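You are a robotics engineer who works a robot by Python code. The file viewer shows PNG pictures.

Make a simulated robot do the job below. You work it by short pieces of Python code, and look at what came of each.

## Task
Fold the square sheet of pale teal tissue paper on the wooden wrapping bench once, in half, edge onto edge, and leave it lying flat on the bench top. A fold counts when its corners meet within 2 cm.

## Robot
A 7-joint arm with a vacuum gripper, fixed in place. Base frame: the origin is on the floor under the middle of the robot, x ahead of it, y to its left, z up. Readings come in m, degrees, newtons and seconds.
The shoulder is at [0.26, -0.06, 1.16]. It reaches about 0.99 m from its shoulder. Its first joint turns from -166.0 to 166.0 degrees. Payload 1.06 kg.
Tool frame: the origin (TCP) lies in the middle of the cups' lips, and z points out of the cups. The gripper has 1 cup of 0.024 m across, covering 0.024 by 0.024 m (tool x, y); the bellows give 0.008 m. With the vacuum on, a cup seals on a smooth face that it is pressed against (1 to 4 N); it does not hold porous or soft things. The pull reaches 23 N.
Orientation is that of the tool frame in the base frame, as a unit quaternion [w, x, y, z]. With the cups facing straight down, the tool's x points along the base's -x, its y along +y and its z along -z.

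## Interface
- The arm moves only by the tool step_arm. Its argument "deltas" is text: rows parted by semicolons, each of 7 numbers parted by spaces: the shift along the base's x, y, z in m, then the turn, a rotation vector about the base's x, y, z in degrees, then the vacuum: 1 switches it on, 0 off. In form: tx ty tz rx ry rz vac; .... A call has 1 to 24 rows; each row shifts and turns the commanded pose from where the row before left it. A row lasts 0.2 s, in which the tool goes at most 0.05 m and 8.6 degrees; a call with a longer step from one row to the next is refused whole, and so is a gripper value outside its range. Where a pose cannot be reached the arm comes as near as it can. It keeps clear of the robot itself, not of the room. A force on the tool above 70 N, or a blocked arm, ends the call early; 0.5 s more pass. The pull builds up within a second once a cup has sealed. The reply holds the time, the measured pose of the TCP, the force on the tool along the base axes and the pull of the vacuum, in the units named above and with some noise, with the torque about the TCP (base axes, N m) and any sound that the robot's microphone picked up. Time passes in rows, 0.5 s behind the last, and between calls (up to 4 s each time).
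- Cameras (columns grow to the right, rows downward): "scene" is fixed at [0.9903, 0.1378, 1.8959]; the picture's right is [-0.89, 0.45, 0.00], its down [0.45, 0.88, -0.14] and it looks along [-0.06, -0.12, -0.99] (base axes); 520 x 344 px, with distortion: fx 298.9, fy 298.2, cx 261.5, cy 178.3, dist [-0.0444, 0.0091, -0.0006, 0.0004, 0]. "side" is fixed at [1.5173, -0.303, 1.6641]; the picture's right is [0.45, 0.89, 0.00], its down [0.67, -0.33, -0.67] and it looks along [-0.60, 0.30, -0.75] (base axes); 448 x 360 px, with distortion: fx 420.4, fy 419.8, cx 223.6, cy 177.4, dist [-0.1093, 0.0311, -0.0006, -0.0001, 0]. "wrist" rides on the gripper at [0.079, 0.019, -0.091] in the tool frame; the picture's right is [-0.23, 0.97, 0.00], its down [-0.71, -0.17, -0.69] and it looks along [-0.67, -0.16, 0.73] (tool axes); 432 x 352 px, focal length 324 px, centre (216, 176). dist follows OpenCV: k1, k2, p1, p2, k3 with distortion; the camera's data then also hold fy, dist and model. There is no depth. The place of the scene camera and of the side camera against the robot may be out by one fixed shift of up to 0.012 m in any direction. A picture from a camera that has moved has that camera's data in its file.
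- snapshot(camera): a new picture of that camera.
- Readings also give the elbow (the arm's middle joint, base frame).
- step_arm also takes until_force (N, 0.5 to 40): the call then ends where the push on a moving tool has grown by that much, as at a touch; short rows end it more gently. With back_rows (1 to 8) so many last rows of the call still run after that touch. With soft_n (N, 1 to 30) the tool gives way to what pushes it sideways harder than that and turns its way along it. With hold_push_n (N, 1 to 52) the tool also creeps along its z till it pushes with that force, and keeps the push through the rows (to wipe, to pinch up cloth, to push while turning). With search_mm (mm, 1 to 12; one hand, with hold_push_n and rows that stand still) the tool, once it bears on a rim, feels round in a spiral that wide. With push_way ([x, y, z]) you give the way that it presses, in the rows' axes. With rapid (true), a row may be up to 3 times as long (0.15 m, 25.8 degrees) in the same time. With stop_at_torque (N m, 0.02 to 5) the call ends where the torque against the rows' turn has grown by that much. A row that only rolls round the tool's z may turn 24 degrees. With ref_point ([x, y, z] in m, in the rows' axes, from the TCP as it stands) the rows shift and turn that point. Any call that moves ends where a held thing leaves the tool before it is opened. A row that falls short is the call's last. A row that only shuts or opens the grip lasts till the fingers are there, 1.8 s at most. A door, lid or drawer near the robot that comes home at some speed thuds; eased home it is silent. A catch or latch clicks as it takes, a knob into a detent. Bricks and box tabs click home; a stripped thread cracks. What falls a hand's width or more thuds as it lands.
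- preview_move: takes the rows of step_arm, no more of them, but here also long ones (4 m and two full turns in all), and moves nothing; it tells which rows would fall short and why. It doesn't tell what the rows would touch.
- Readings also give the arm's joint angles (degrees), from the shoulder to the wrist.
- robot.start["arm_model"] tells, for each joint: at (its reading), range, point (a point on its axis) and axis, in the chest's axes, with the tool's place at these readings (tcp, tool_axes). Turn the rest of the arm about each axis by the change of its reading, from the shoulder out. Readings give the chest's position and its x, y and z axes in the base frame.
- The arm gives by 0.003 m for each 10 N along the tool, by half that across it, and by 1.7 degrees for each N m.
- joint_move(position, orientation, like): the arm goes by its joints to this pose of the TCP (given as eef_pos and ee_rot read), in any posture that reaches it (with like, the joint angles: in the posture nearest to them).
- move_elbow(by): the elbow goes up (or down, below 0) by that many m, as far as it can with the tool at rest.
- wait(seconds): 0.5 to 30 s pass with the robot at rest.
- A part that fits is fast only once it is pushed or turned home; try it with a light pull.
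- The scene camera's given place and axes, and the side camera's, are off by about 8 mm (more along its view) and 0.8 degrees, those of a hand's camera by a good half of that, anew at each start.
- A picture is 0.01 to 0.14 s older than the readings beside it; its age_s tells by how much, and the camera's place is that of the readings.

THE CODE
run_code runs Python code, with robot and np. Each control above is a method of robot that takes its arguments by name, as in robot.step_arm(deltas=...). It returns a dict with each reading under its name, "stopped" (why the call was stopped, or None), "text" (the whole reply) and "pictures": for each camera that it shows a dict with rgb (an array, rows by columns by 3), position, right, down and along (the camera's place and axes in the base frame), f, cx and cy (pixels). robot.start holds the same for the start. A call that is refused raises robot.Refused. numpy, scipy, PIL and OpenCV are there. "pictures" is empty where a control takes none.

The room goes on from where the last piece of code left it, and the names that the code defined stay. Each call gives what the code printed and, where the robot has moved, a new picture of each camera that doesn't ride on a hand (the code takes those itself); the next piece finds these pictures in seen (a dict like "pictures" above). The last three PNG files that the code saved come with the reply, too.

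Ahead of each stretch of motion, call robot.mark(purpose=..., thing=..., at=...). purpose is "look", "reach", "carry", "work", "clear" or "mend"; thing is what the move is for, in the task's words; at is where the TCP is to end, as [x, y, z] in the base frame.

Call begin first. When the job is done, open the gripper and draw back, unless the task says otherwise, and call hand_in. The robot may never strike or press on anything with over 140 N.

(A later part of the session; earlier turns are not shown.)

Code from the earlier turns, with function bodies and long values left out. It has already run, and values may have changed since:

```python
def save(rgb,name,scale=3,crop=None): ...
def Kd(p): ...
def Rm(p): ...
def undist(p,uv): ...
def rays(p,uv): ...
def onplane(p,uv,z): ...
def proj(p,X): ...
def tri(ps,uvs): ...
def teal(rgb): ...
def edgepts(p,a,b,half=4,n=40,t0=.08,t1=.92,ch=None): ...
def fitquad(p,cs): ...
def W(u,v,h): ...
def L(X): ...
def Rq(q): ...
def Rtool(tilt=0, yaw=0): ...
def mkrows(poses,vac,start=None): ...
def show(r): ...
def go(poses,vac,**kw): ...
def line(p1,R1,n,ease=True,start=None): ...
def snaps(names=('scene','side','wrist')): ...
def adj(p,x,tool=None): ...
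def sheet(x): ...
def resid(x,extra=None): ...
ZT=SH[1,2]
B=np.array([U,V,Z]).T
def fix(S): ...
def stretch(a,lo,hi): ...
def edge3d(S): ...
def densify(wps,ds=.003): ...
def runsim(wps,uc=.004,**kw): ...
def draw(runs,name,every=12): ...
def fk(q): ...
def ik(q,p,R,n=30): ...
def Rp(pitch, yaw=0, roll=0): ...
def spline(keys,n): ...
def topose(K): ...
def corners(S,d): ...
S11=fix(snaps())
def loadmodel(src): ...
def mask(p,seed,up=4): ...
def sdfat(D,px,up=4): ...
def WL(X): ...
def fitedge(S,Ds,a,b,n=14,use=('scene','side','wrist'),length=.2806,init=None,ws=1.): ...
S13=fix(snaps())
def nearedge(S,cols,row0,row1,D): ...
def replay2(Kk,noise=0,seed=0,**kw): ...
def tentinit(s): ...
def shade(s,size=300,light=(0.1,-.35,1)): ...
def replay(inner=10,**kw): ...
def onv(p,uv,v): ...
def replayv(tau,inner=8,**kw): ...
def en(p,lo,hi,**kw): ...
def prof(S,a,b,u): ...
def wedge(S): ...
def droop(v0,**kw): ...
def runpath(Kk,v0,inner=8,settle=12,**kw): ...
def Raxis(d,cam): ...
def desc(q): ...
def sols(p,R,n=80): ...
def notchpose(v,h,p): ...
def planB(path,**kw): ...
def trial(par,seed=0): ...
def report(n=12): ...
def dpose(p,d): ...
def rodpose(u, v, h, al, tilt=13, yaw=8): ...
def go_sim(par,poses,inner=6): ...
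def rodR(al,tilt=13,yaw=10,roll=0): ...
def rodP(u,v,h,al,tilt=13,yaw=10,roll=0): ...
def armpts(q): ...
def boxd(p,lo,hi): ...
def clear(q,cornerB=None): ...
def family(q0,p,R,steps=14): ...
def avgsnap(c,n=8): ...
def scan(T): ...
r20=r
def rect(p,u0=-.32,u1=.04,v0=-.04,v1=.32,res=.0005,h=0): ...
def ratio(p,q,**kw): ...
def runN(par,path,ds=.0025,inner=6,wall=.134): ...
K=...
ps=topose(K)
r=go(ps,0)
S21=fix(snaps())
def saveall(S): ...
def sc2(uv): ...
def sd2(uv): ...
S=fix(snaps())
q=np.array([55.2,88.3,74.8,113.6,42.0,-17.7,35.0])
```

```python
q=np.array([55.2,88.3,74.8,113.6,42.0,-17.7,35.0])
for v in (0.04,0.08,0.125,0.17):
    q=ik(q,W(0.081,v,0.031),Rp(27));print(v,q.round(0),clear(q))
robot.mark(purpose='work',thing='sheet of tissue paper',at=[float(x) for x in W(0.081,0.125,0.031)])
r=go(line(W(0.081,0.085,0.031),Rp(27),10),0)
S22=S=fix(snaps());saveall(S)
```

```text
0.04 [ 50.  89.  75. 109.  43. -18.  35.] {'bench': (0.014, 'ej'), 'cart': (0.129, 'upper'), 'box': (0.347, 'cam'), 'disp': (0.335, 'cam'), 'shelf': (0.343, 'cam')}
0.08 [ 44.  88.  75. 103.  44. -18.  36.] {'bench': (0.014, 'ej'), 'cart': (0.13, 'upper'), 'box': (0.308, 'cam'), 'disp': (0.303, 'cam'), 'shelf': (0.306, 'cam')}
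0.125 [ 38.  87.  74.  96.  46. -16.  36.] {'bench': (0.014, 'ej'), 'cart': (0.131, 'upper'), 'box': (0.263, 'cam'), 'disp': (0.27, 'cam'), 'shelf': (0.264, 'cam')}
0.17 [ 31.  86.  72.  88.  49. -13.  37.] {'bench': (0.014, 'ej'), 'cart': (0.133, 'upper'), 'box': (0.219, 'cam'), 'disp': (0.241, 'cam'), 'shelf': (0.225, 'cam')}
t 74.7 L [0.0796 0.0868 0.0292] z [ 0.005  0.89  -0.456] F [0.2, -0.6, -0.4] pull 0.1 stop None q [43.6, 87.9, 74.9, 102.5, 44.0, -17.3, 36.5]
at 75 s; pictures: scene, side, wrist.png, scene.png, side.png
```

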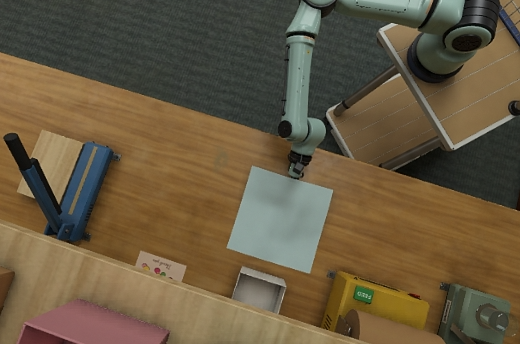

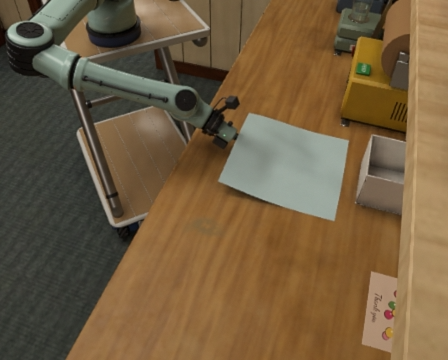

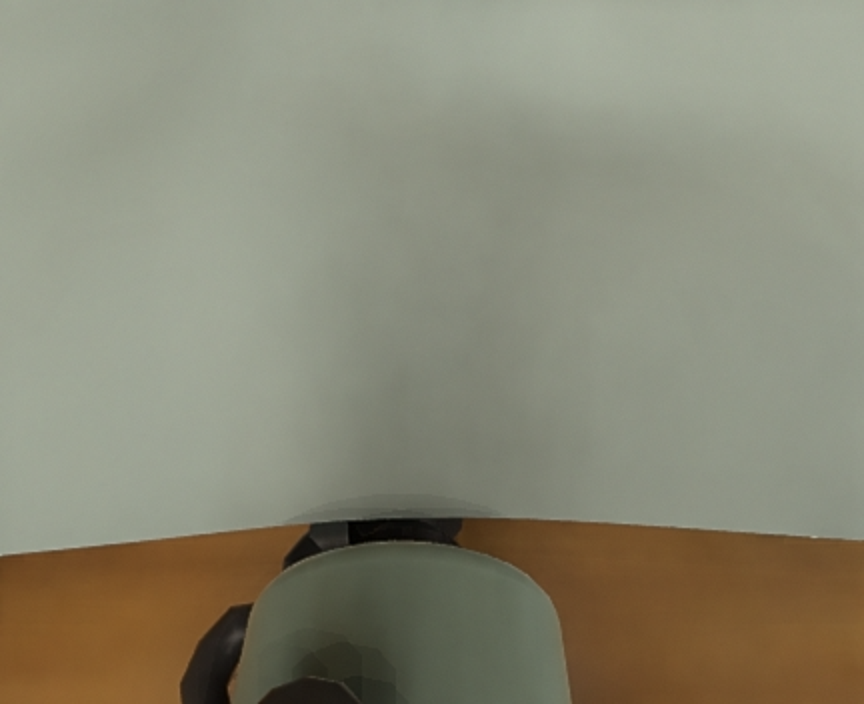

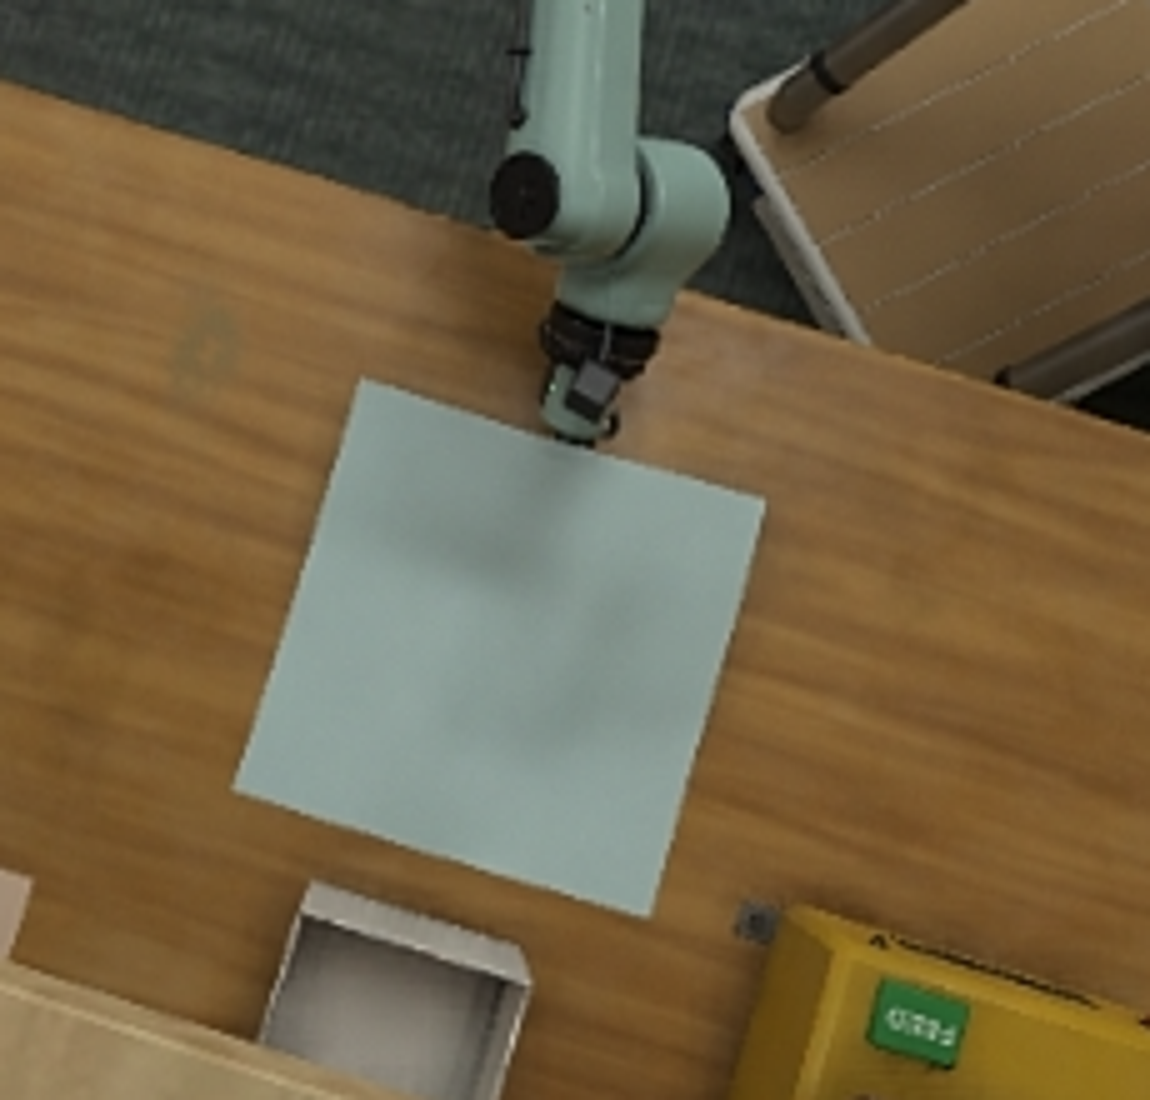

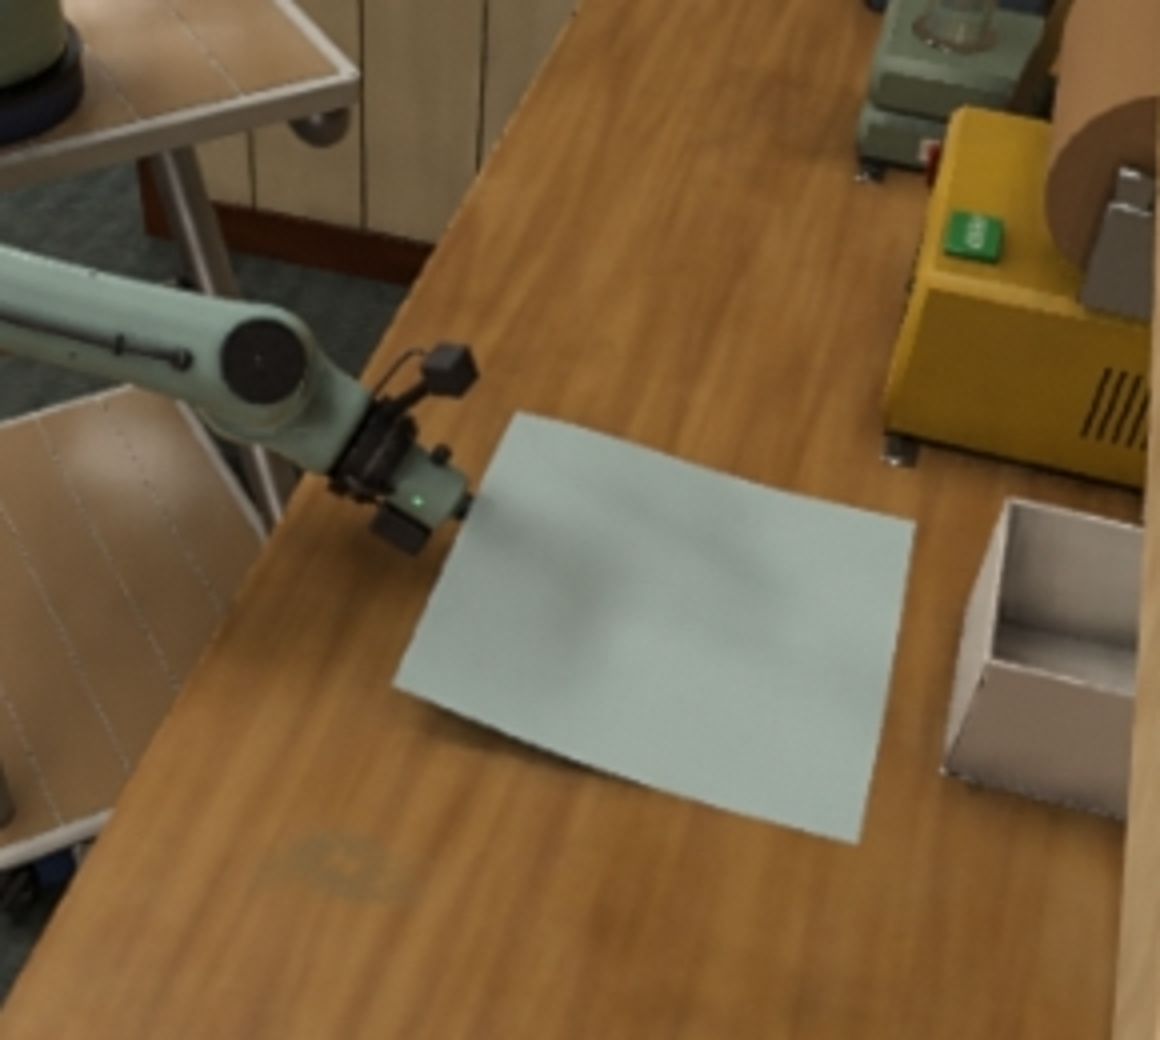

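```python
corners(S,{'A':((362,378),(393,685)),'B':((765,499),(518,411)),'C':((650,917),(915,521)),'D':((233,790),(858,843))})
robot.mark(purpose='work',thing='sheet of tissue paper',at=[float(x) for x in W(0.081,0.14,0.031)])
r=go(line(W(0.081,0.14,0.031),Rp(27),10),0)
S23=S=fix(snaps());saveall(S)
```

```text
A [-0.0559  0.0448  0.0312] [0.0005 0.0005]
B [0.2161 0.0409 0.022 ] [0.0009 0.0009]
C [ 0.2249  0.3185 -0.0021] [0.0003 0.0003]
D [-0.0555  0.3222 -0.0007] [0.0002 0.0002]
t 77.2 L [0.0804 0.1401 0.0286] z [ 0.006  0.891 -0.454] F [0.2, 0.0, -0.2] pull 0.0 stop None q [35.6, 86.5, 73.2, 93.8, 46.5, -15.0, 37.3]
at 77 s; pictures: scene, side, wrist.png, scene.png, side.png
```

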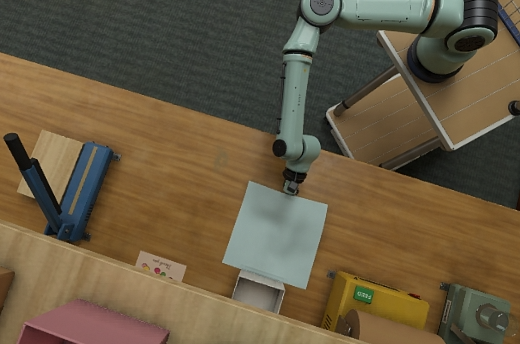

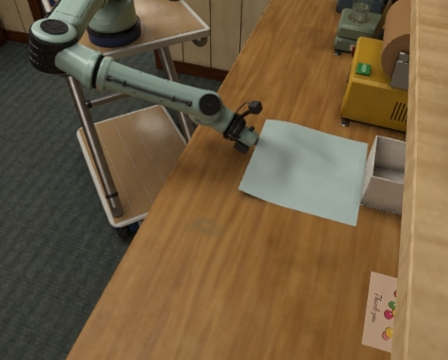

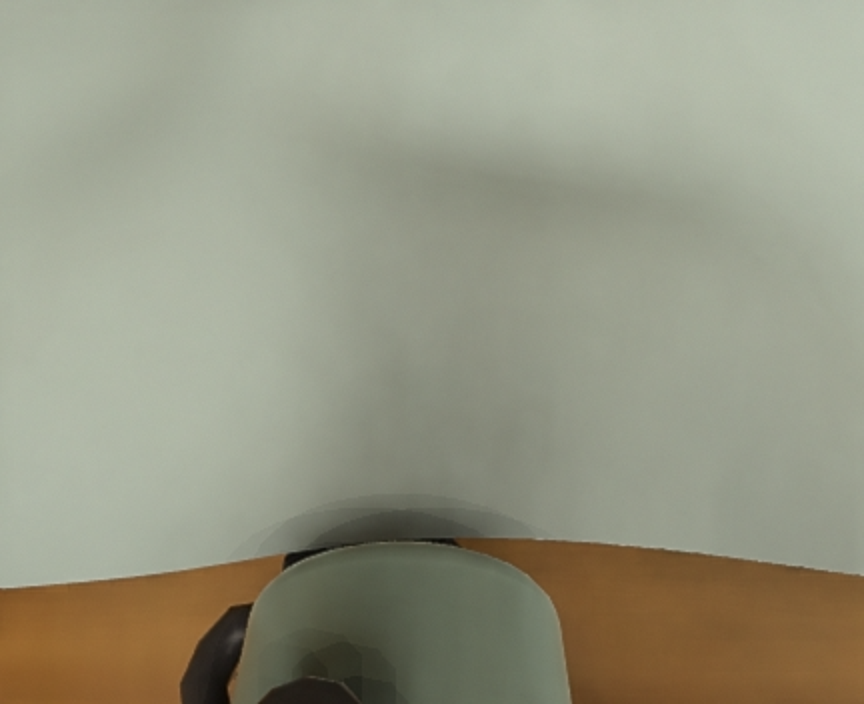

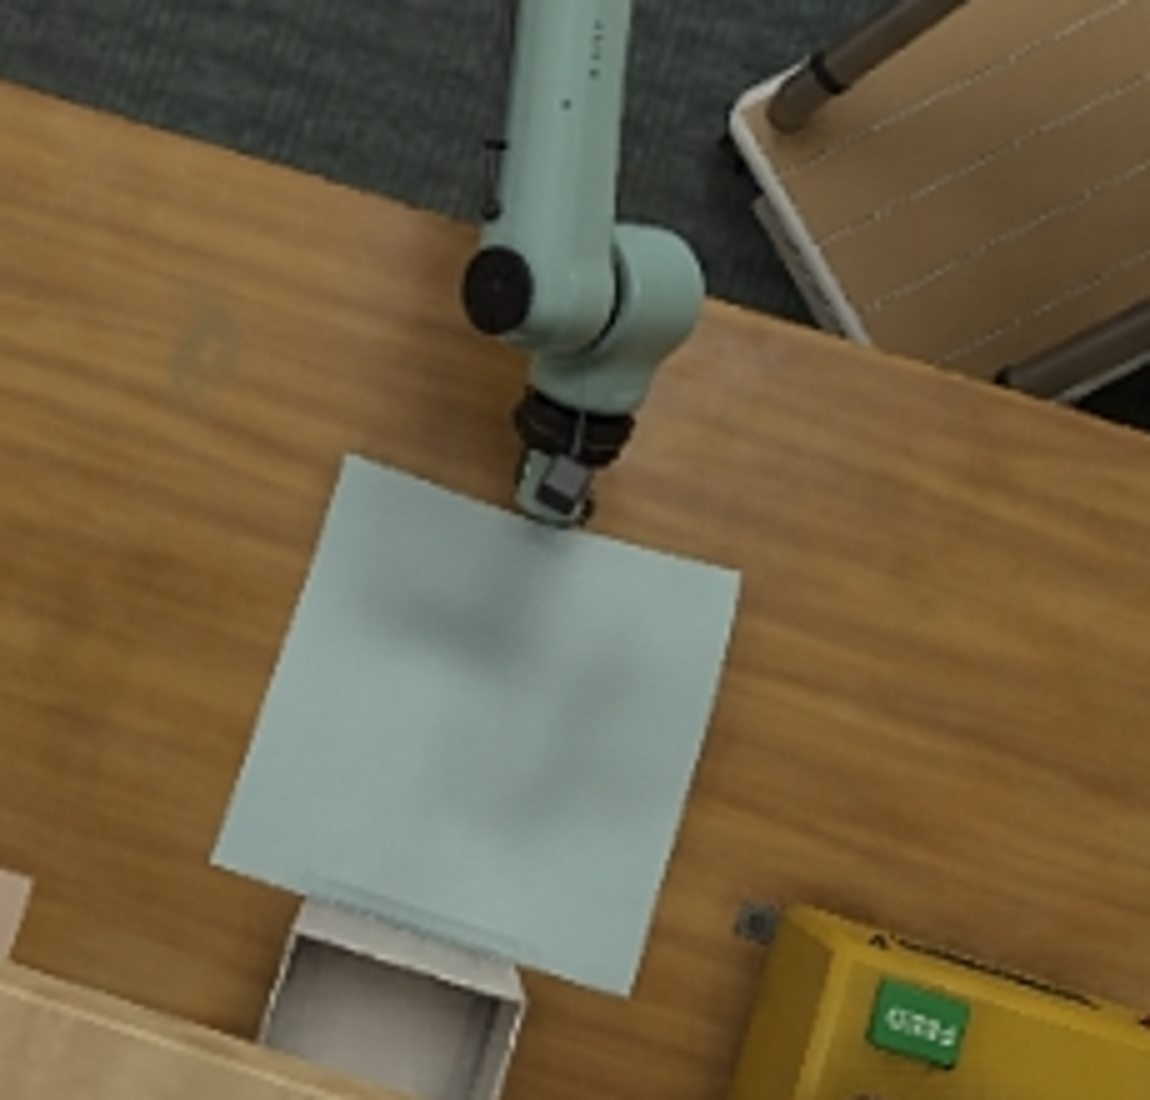

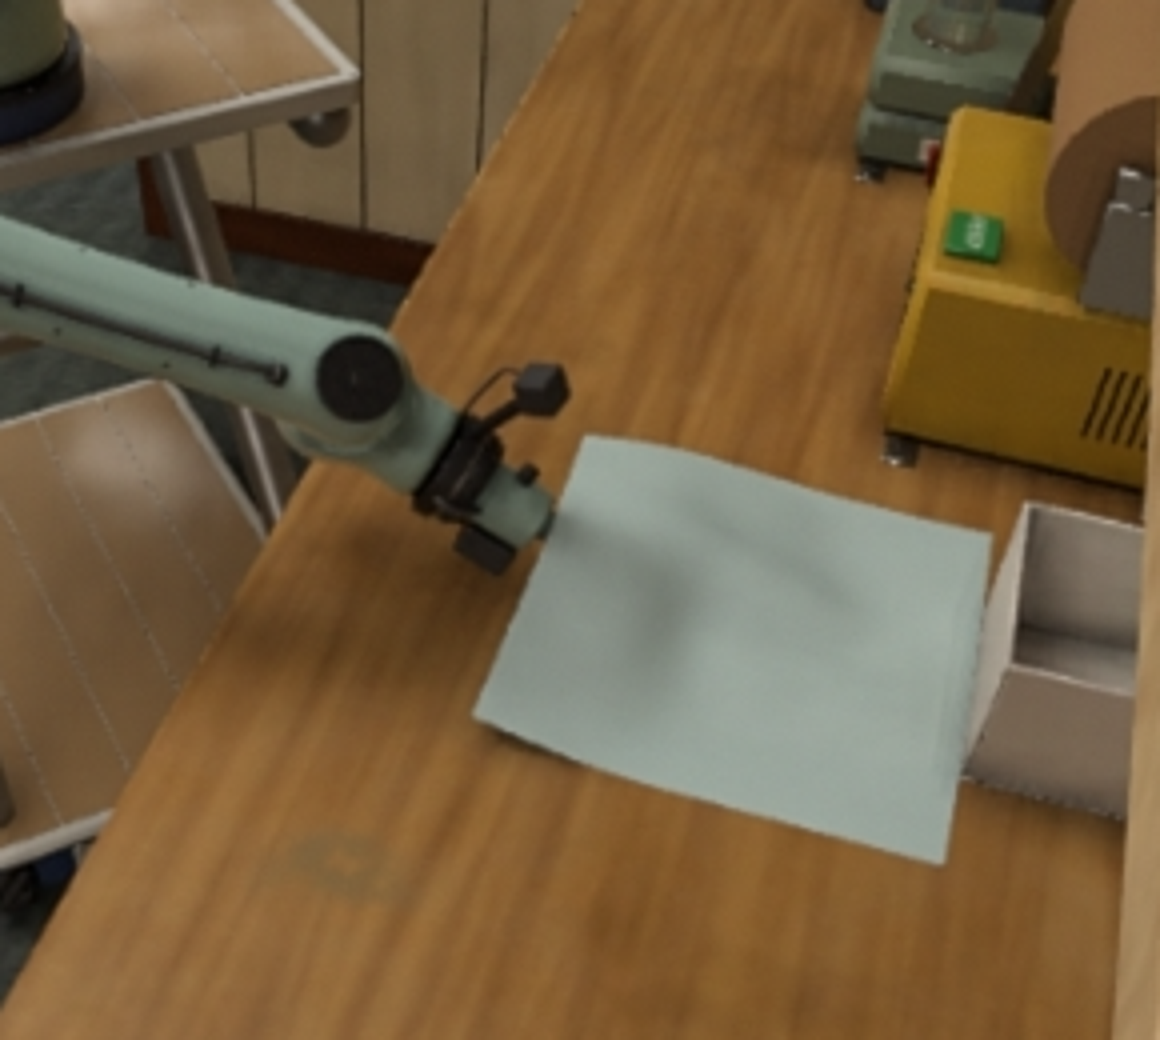

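```python
corners(S,{'A':((347,453),(473,715)),'B':((741,572),(585,436)),'C':((630,997),(992,535)),'D':((210,861),(944,864)),'boxtopL':((295,931),(1012,664)),'boxtopR':((524,1002),(1027,504))})
print(L(onplane(S['side'],sd2((964,774)),ZT)).round(4))
save(S['scene']['rgb'],'a.png',3)
save(S['side']['rgb'],'b.png',3)
```

```text
A [-0.0512  0.0925  0.0175] [0.0002 0.0002]
B [0.2159 0.0896 0.0135] [0.0005 0.0005]
C [ 2.267e-01  3.698e-01 -2.000e-04] [0.0002 0.0002]
D [-0.0554  0.37    0.0004] [0.0005 0.0005]
boxtopL [0.0118 0.3748 0.0988] [0.0003 0.0003]
boxtopR [0.1496 0.3731 0.0959] [0.0001 0.0001]
[[0.0139 0.3741 0.    ]]
at 77 s; pictures: a.png, b.png
```

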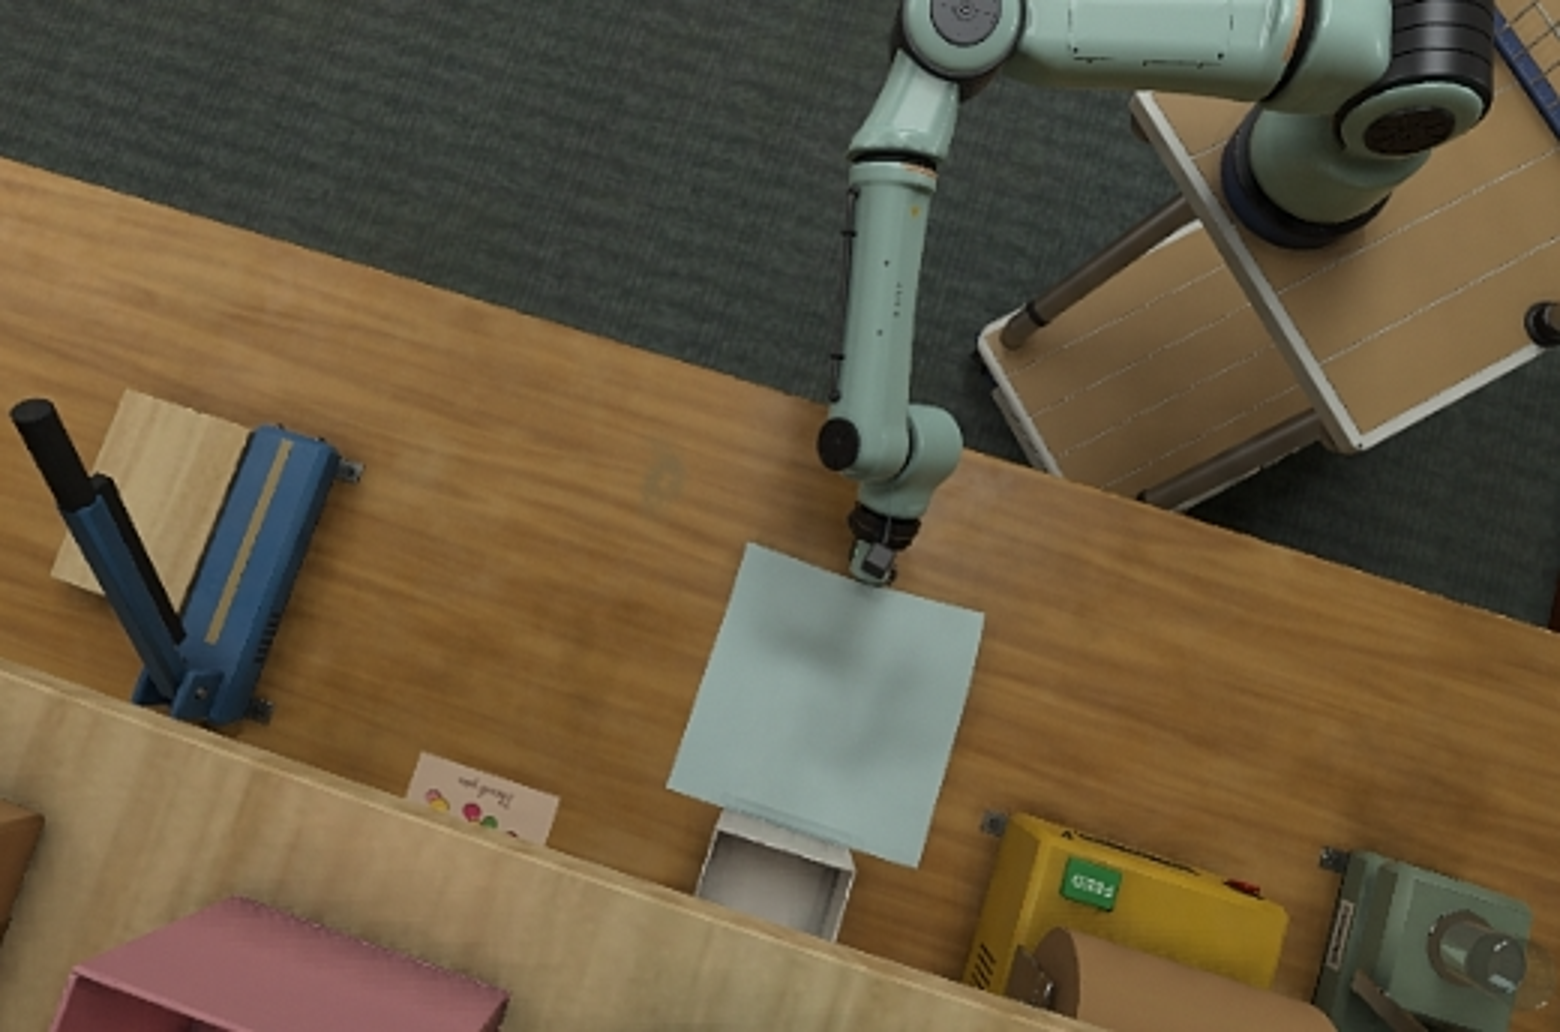

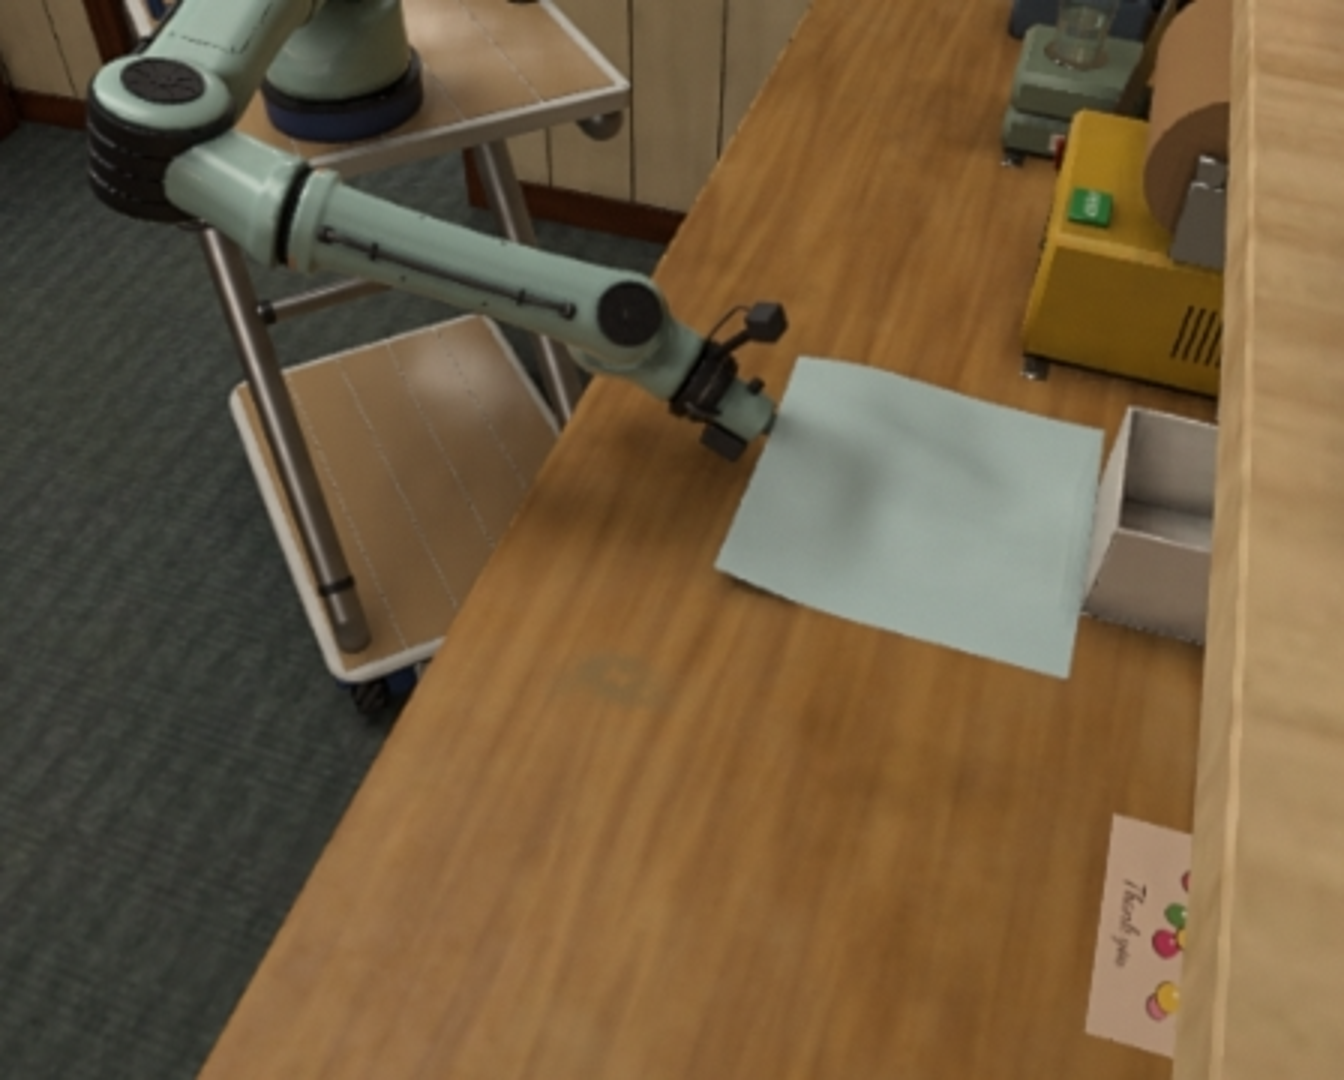

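```python
import re
ks=sorted([k for k in globals() if re.fullmatch(r'S\d+\w*',k)],key=lambda s:int(re.findall(r'\d+',s)[0]))
for k in ks:
    s=globals()[k]
    try:
        w=s['wrist'];print(k,L(np.array(w['position'])).round(3),(np.array(w['along'])@B).round(2))
    except Exception as e: print(k,type(s))
rs=sorted([k for k in globals() if re.fullmatch(r'r\d+\w*',k)],key=lambda s:int(re.findall(r'\d+',s)[0]))
for k in rs:
    try: print(k,end=' ');show(globals()[k])
    except Exception as e: print('x')
```

```text
S1 [0.081 0.116 0.238] [-0.68  0.01 -0.73]
S2 [0.065 0.143 0.109] [-0.68 -0.   -0.73]
S3 [0.065 0.146 0.094] [-0.68 -0.   -0.73]
S4 [0.057 0.145 0.13 ] [-0.62 -0.   -0.78]
S5 [0.006 0.085 0.091] [-0.68  0.   -0.73]
S6 [0.004 0.084 0.091] [-0.69  0.   -0.73]
S7 [0.043 0.045 0.092] [-0.68 -0.01 -0.73]
S8 [ 0.148 -0.06   0.091] [-0.68 -0.01 -0.73]
S9 [ 0.148 -0.06   0.091] [-0.68 -0.01 -0.73]
S10 [-0.006 -0.213  0.045] [ 0.01  0.73 -0.69]
S11 [-0.003 -0.162  0.172] [ 0.01  0.6  -0.8 ]
S12 [-0.003 -0.162  0.172] [ 0.01  0.6  -0.8 ]
S13 [-0.004 -0.105  0.227] [ 0.01  0.53 -0.85]
S14 [-0.004 -0.105  0.227] [ 0.01  0.53 -0.85]
S15 [-0.002 -0.008  0.3  ] [ 0.01  0.42 -0.91]
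S16 [-0.002 -0.008  0.3  ] [ 0.01  0.42 -0.91]
S17 [0.076 0.018 0.088] [-0.02 -0.69 -0.73]
S18 [0.076 0.018 0.088] [-0.02 -0.69 -0.73]
S19 [ 0.072 -0.2    0.045] [ 0.01  0.73 -0.69]
S20 [ 0.07  -0.198  0.086] [ 0.01  0.73 -0.69]
S21 [ 0.073 -0.042  0.145] [ 0.01  0.34 -0.94]
S22 [0.074 0.041 0.146] [ 0.01  0.34 -0.94]
S23 [0.074 0.097 0.146] [ 0.01  0.34 -0.94]
r1 t 4.0 L [-0.0008  0.1192  0.1461] z [ 0.004  0.003 -1.   ] F [-0.1, -0.6, -0.8] pull 0.0 stop None q [-15.9, 54.5, 0.1, 60.7, 0.2, 64.6, 47.1]
r1_ x
r2 t 5.7 L [-0.0187  0.1382  0.0148] z [ 0.004  0.003 -1.   ] F [-0.3, 0.0, -0.2] pull 0.0 stop None q [-14.9, 69.1, 1.2, 51.9, -1.0, 58.9, 47.0]
r2_ x
r3 t 7.1 L [-0.018   0.1399  0.0022] z [ 0.004 -0.    -1.   ] F [-1.6, 0.6, 0.5] pull 22.7 stop stopped in row 5: the force on the tool changed by as much as was asked; the commanded pose now lies on the row's line, as far along as the tool got q [-15.0, 70.7, 1.3, 50.8, -1.2, 58.6, 47.2]
r4 t 8.4 L [-0.0185  0.1416  0.0293] z [ 0.082  0.002 -0.997] F [0.7, -0.1, 0.3] pull 0.1 stop stopped in row 5: the held thing left the tool; the commanded pose is now the measured one q [-12.8, 69.8, 4.3, 47.2, 0.0, 65.3, 45.5]
r5 t 13.2 L [-0.0788  0.0788 -0.0036] z [ 0.003  0.001 -1.   ] F [-0.4, -0.1, 3.1] pull 0.1 stop None q [-8.5, 68.9, 0.8, 55.5, -0.7, 55.5, 40.4]
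r6 t 15.4 L [-0.0782  0.0775 -0.0022] z [-0.004  0.005 -1.   ] F [-0.9, 0.3, -2.3] pull 22.9 stop stopped in row 1: the force on the tool changed by as much as was asked; the commanded pose now lies on the row's line, as far along as the tool got q [-8.7, 68.6, 0.6, 56.0, -0.7, 55.1, 40.5]
r7 t 17.9 L [-0.0385  0.0379 -0.0018] z [ 0.001 -0.007 -1.   ] F [-0.1, -0.7, 2.8] pull 0.0 stop None q [-10.7, 61.1, -1.8, 73.2, 2.0, 46.1, 40.1]
r8 t 20.2 L [ 0.0649 -0.0657 -0.0033] z [ 0.002 -0.005 -1.   ] F [0.6, 0.1, 1.7] pull 0.1 stop None q [-15.9, 47.8, -4.7, 106.3, 7.5, 26.5, 37.7]
r10 t 25.6 L [ 0.0023 -0.1202 -0.038 ] z [ 0.004  1.    -0.002] F [0.2, 0.4, 0.1] pull 0.0 stop None q [75.5, 103.9, 63.5, 102.0, 41.1, 24.5, 13.1]
r11 t 28.3 L [ 0.0041 -0.0837  0.0721] z [ 0.005  0.984 -0.176] F [0.5, -0.2, -0.7] pull 0.1 stop None q [71.0, 88.2, 71.6, 110.6, 52.0, 9.2, 18.5]
r13 t 30.4 L [ 0.003  -0.0358  0.1204] z [ 0.008  0.966 -0.259] F [0.2, 0.6, -0.4] pull 0.0 stop None q [63.8, 79.0, 73.8, 108.5, 57.4, 4.6, 24.2]
r15 t 32.1 L [0.0047 0.0477 0.1877] z [ 0.005  0.927 -0.376] F [-0.7, -0.6, 0.1] pull 0.1 stop None q [47.0, 58.6, 64.6, 99.5, 63.2, 8.1, 40.8]
r16 t 47.9 L [0.005  0.0477 0.1875] z [ 0.005  0.927 -0.376] F [-0.3, -0.3, -0.6] pull 0.1 stop None q [47.1, 58.6, 64.7, 99.5, 63.3, 8.1, 40.7]
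r17 t 53.2 L [ 0.0794 -0.0655 -0.0037] z [ 0.008  0.    -1.   ] F [0.1, 1.1, 3.7] pull 0.1 stop None q [-24.1, 49.5, -14.6, 104.6, 23.8, 29.1, 112.3]
r19 t 65.3 L [ 0.0787 -0.1078 -0.0391] z [ 0.004  1.    -0.003] F [0.6, 0.0, -1.0] pull 0.0 stop None q [82.3, 115.5, 68.0, 115.3, 20.8, 8.5, 23.0]
r20 t 68.8 L [ 0.0784 -0.1059  0.0023] z [ 0.004  1.    -0.003] F [0.5, 0.0, 0.2] pull 0.1 stop None q [81.9, 112.3, 71.4, 119.1, 23.9, 5.1, 24.2]
r21 t 72.3 L [0.0807 0.0015 0.0285] z [ 0.005  0.89  -0.456] F [-0.3, 0.0, -0.7] pull 0.0 stop None q [55.2, 88.3, 74.8, 113.6, 42.0, -17.7, 35.0]
at 77 s; pictures: none, as the robot has not moved
```

```python
from PIL import Image
def crop(a,k,box): 
    im=Image.fromarray(np.asarray(a).astype(np.uint8)).crop(box);return im.resize((im.width*k,im.height*k),Image.BICUBIC)
for nm,s in (('a',S11),('b',S13)):
    i1=crop(s['scene']['rgb'],5,(200,100,350,270));i2=crop(s['side']['rgb'],4,(120,60,330,270))
    im=Image.new('RGB',(i1.width+i2.width,850));im.paste(i1,(0,0));im.paste(i2,(i1.width,0));im.save(nm+'.png')
import mysheet
print(open(mysheet.__file__).read()[:6000])
```

```text
import numpy as np, scipy.sparse as sp, scipy.linalg as sla
    def __init__(s,N=8,ell=.072,mub=.4,muf=1.,yld=9.,u0=-.136,v0=-.1475,alt=False,ve=-.082,side=.28,ks=3000.,kd=2.,law='sin'):
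        s.law=law
        s.N=N;s.mub=mub;s.muf=muf;s.yld=yld;s.ve=ve;d=side/N;s.d=d
        g=np.arange(N+1)*d;uu,vv=np.meshgrid(g,g);s.X=np.c_[uu.ravel()+u0,vv.ravel()+v0,np.zeros(uu.size)];s.M=np.c_[uu.ravel(),vv.ravel()]
                if (alt==1 and (i+j)%2) or alt==2 or (alt==3 and (i+j)%2==0): T+=[(I(i,j),I(i+1,j),I(i,j+1)),(I(i+1,j),I(i+1,j+1),I(i,j+1))]
                else: T+=[(I(i,j),I(i+1,j),I(i+1,j+1)),(I(i,j),I(i+1,j+1),I(i,j+1))]
        s.T=np.array(T);E={}
        for t in T:
            for k in range(3): E.setdefault(tuple(sorted((t[k],t[(k+1)%3]))),[]).append((t[k],t[(k+1)%3],t[(k+2)%3]))
        s.E=np.array(list(E));s.L0=np.linalg.norm(s.X[s.E[:,0]]-s.X[s.E[:,1]],axis=1)
        s.H=np.array([(v[0][0],v[0][1],v[0][2],v[1][2]) for v in E.values() if len(v)==2])
        le=np.linalg.norm(s.X[s.H[:,0]]-s.X[s.H[:,1]],axis=1)
        s.kb=ell**3*np.where(le>1.1*d,kd,1.);s.th0=np.zeros(len(s.H));s.thp=np.zeros(len(s.H))
        s.m=np.zeros(len(s.X));np.add.at(s.m,s.T.ravel(),d*d/6);s.n=len(s.X)
        s.ks=ks;s.kc=30.;s.visc=.3
        s.Sf=s.samples(np.arange(.105,.1751,.0035),np.arange(0,.1751,.0035))
        s.Sb=s.samples(g,np.arange(0,side+1e-6,d/4));s.wb=np.ones(s.Sb.shape[0])/4
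        s.anch={};s.pose=None
            th,G=s.hinge(X);np.add.at(g,s.H.ravel(),((s.kb*(np.sin(th-s.th0) if s.law=='sin' else th-s.th0))[:,None,None]*G).reshape(-1,3))
            np.add.at(Hs,(s.H[:,:,None],s.H[:,None,:]),s.kb[:,None,None,None,None]*G[:,:,None,:,None]*G[:,None,:,None,:])
            Hm=Hs.transpose(0,2,1,3).reshape(3*n,3*n).copy()
        else: th=s.hinge(X,False)
        E+=(s.kb*(1-np.cos(th-s.th0))).sum() if s.law=='sin' else .5*(s.kb*(th-s.th0)**2).sum()
at 77 s; pictures: a.png, b.png
```

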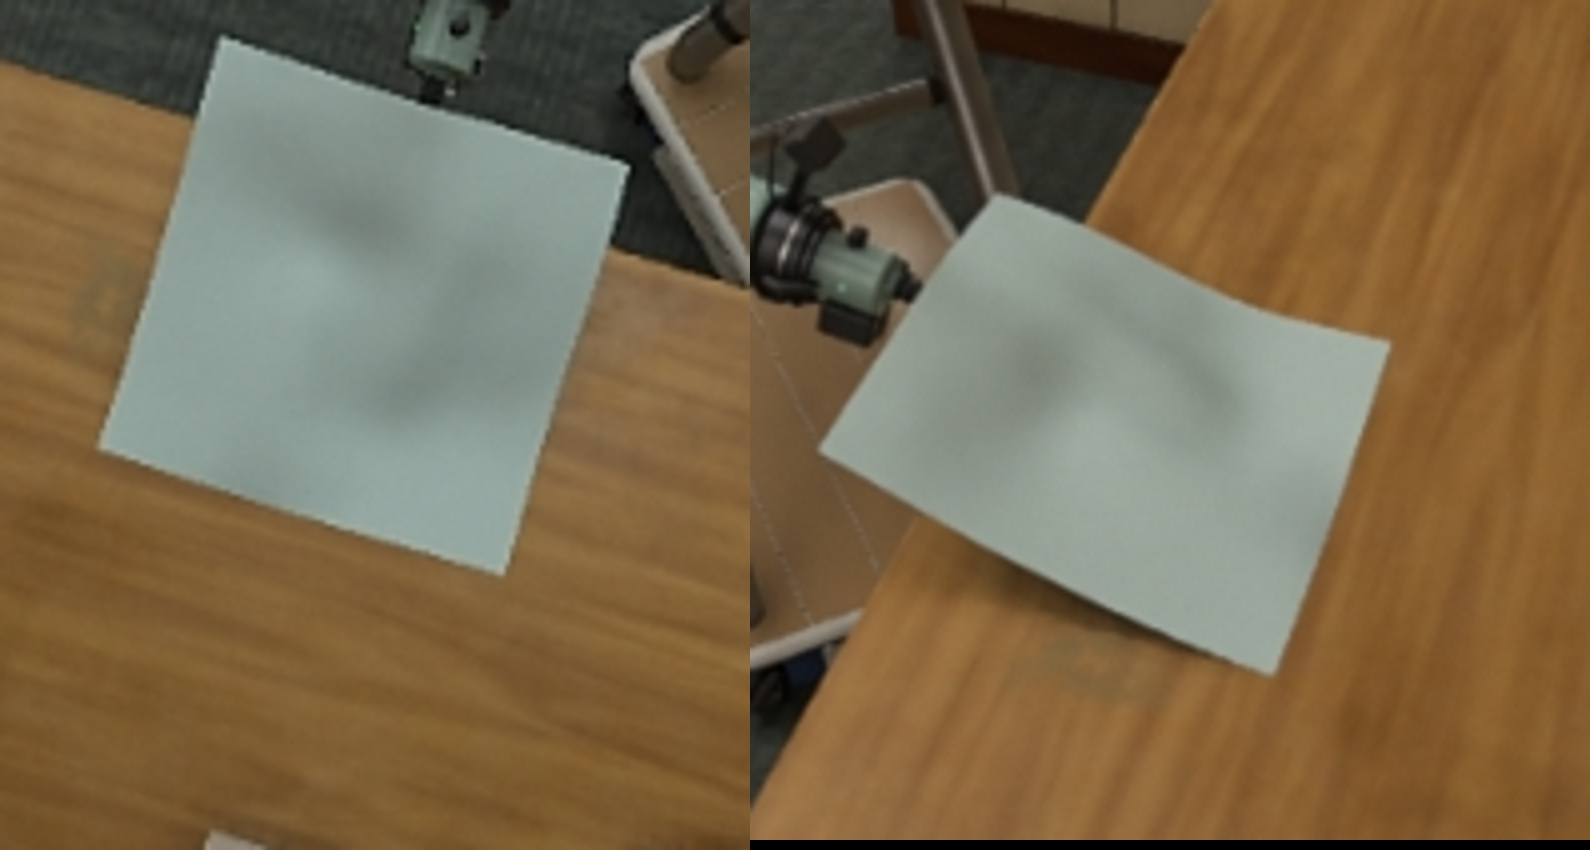

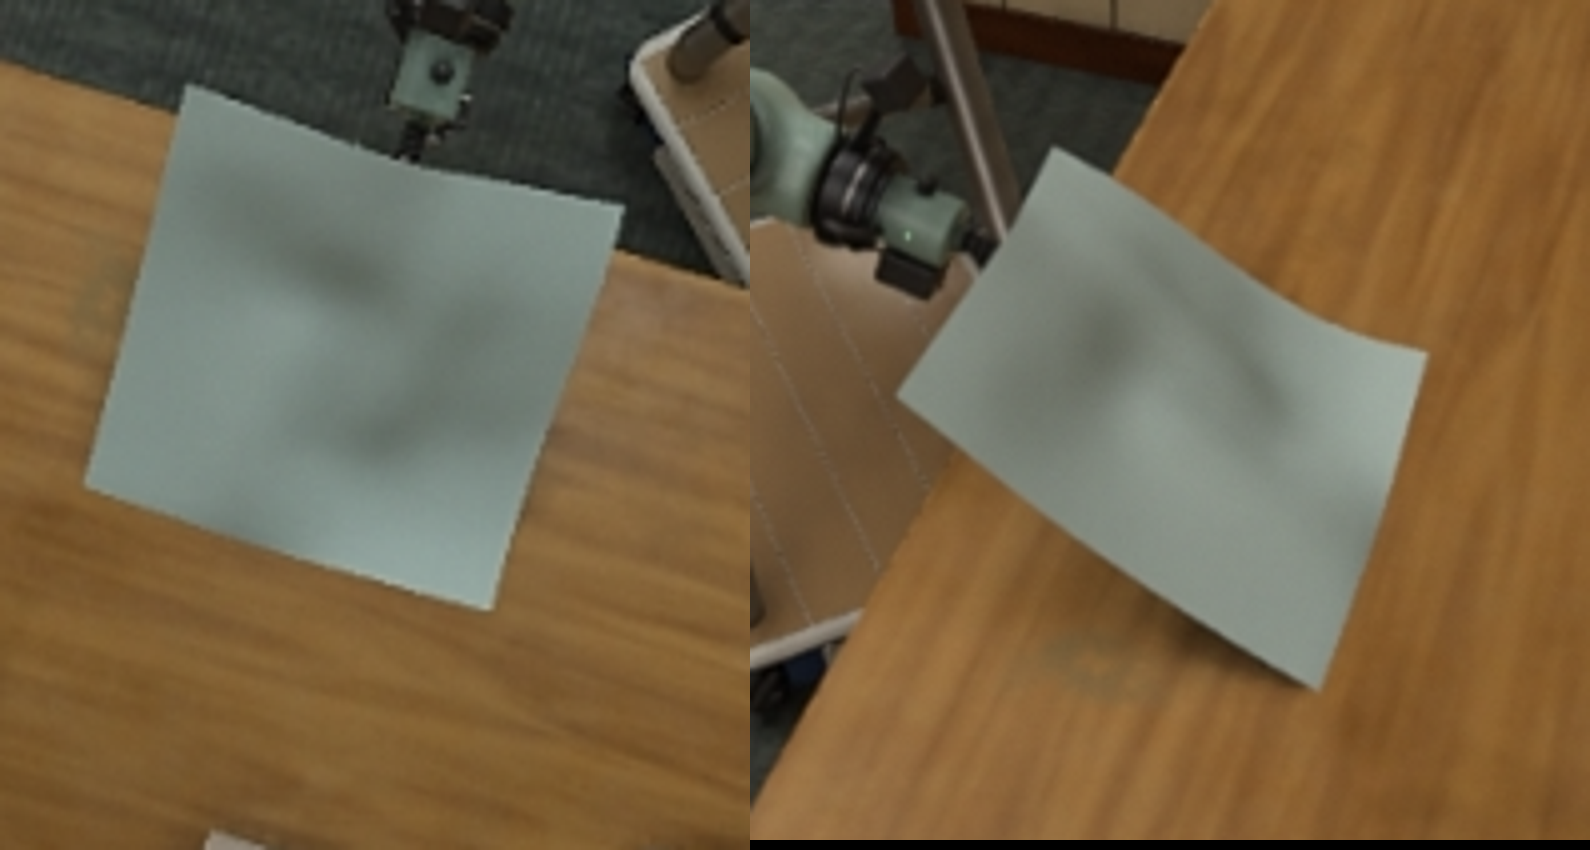

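```python
vF=0.372
def arcpose(th,c,p,u=0.081,vF_=None):
    vf=vF if vF_ is None else vF_
    v,h,p=notchpose(vf-c*np.cos(np.radians(th)),c*np.sin(np.radians(th))+0.002,p);return (u,v,h,p,0,0)
print(arcpose(12.3,.2743,27))
K=spline([(0,12.3,.2743,27),(0.5,21,.2730,40),(1,31,.271,53)],12)
P=[arcpose(*k) for k in K]
q=np.array(r['joint angles'])
for k,(p_,R_) in zip(P,topose(np.array(P))):
    q=ik(q,p_,R_)
print(np.round(P,3),q.round(0),clear(q))
robot.mark(purpose='work',thing='sheet of tissue paper',at=[float(x) for x in W(*P[-1][:3])])
r24=r=go(topose(np.array(P)),0)
S24=S=fix(snaps());saveall(S)
```

```text
(0.081, np.float64(0.13999729078558248), np.float64(0.030867601975193018), 27, 0, 0)
[[8.1000e-02 1.4000e-01 3.6000e-02 2.9167e+01 0.0000e+00 0.0000e+00]
 [8.1000e-02 1.4100e-01 4.1000e-02 3.1333e+01 0.0000e+00 0.0000e+00]
 [8.1000e-02 1.4200e-01 4.6000e-02 3.3500e+01 0.0000e+00 0.0000e+00]
 [8.1000e-02 1.4300e-01 5.2000e-02 3.5667e+01 0.0000e+00 0.0000e+00]
 [8.1000e-02 1.4400e-01 5.7000e-02 3.7833e+01 0.0000e+00 0.0000e+00]
 [8.1000e-02 1.4600e-01 6.3000e-02 4.0000e+01 0.0000e+00 0.0000e+00]
 [8.1000e-02 1.4700e-01 6.9000e-02 4.2167e+01 0.0000e+00 0.0000e+00]
 [8.1000e-02 1.4900e-01 7.5000e-02 4.4333e+01 0.0000e+00 0.0000e+00]
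 [8.1000e-02 1.5100e-01 8.1000e-02 4.6500e+01 0.0000e+00 0.0000e+00]
 [8.1000e-02 1.5400e-01 8.7000e-02 4.8667e+01 0.0000e+00 0.0000e+00]
 [8.1000e-02 1.5600e-01 9.3000e-02 5.0833e+01 0.0000e+00 0.0000e+00]
 [8.1000e-02 1.5900e-01 9.9000e-02 5.3000e+01 0.0000e+00 0.0000e+00]] [-19.  48.  -4.  83.  53.  24.  94.] {'bench': (0.112, 'ej'), 'cart': (0.178, 'upper'), 'box': (0.2, 'cam'), 'disp': (0.232, 'cam'), 'shelf': (0.149, 'cam')}
t 80.0 L [0.082  0.1611 0.0986] z [-0.001  0.603 -0.798] F [0.4, -0.6, 0.2] pull 0.1 stop None q [-18.6, 48.0, -2.9, 83.1, 52.2, 23.4, 94.8]
at 80 s; pictures: scene, side, wrist.png, scene.png, side.png
```

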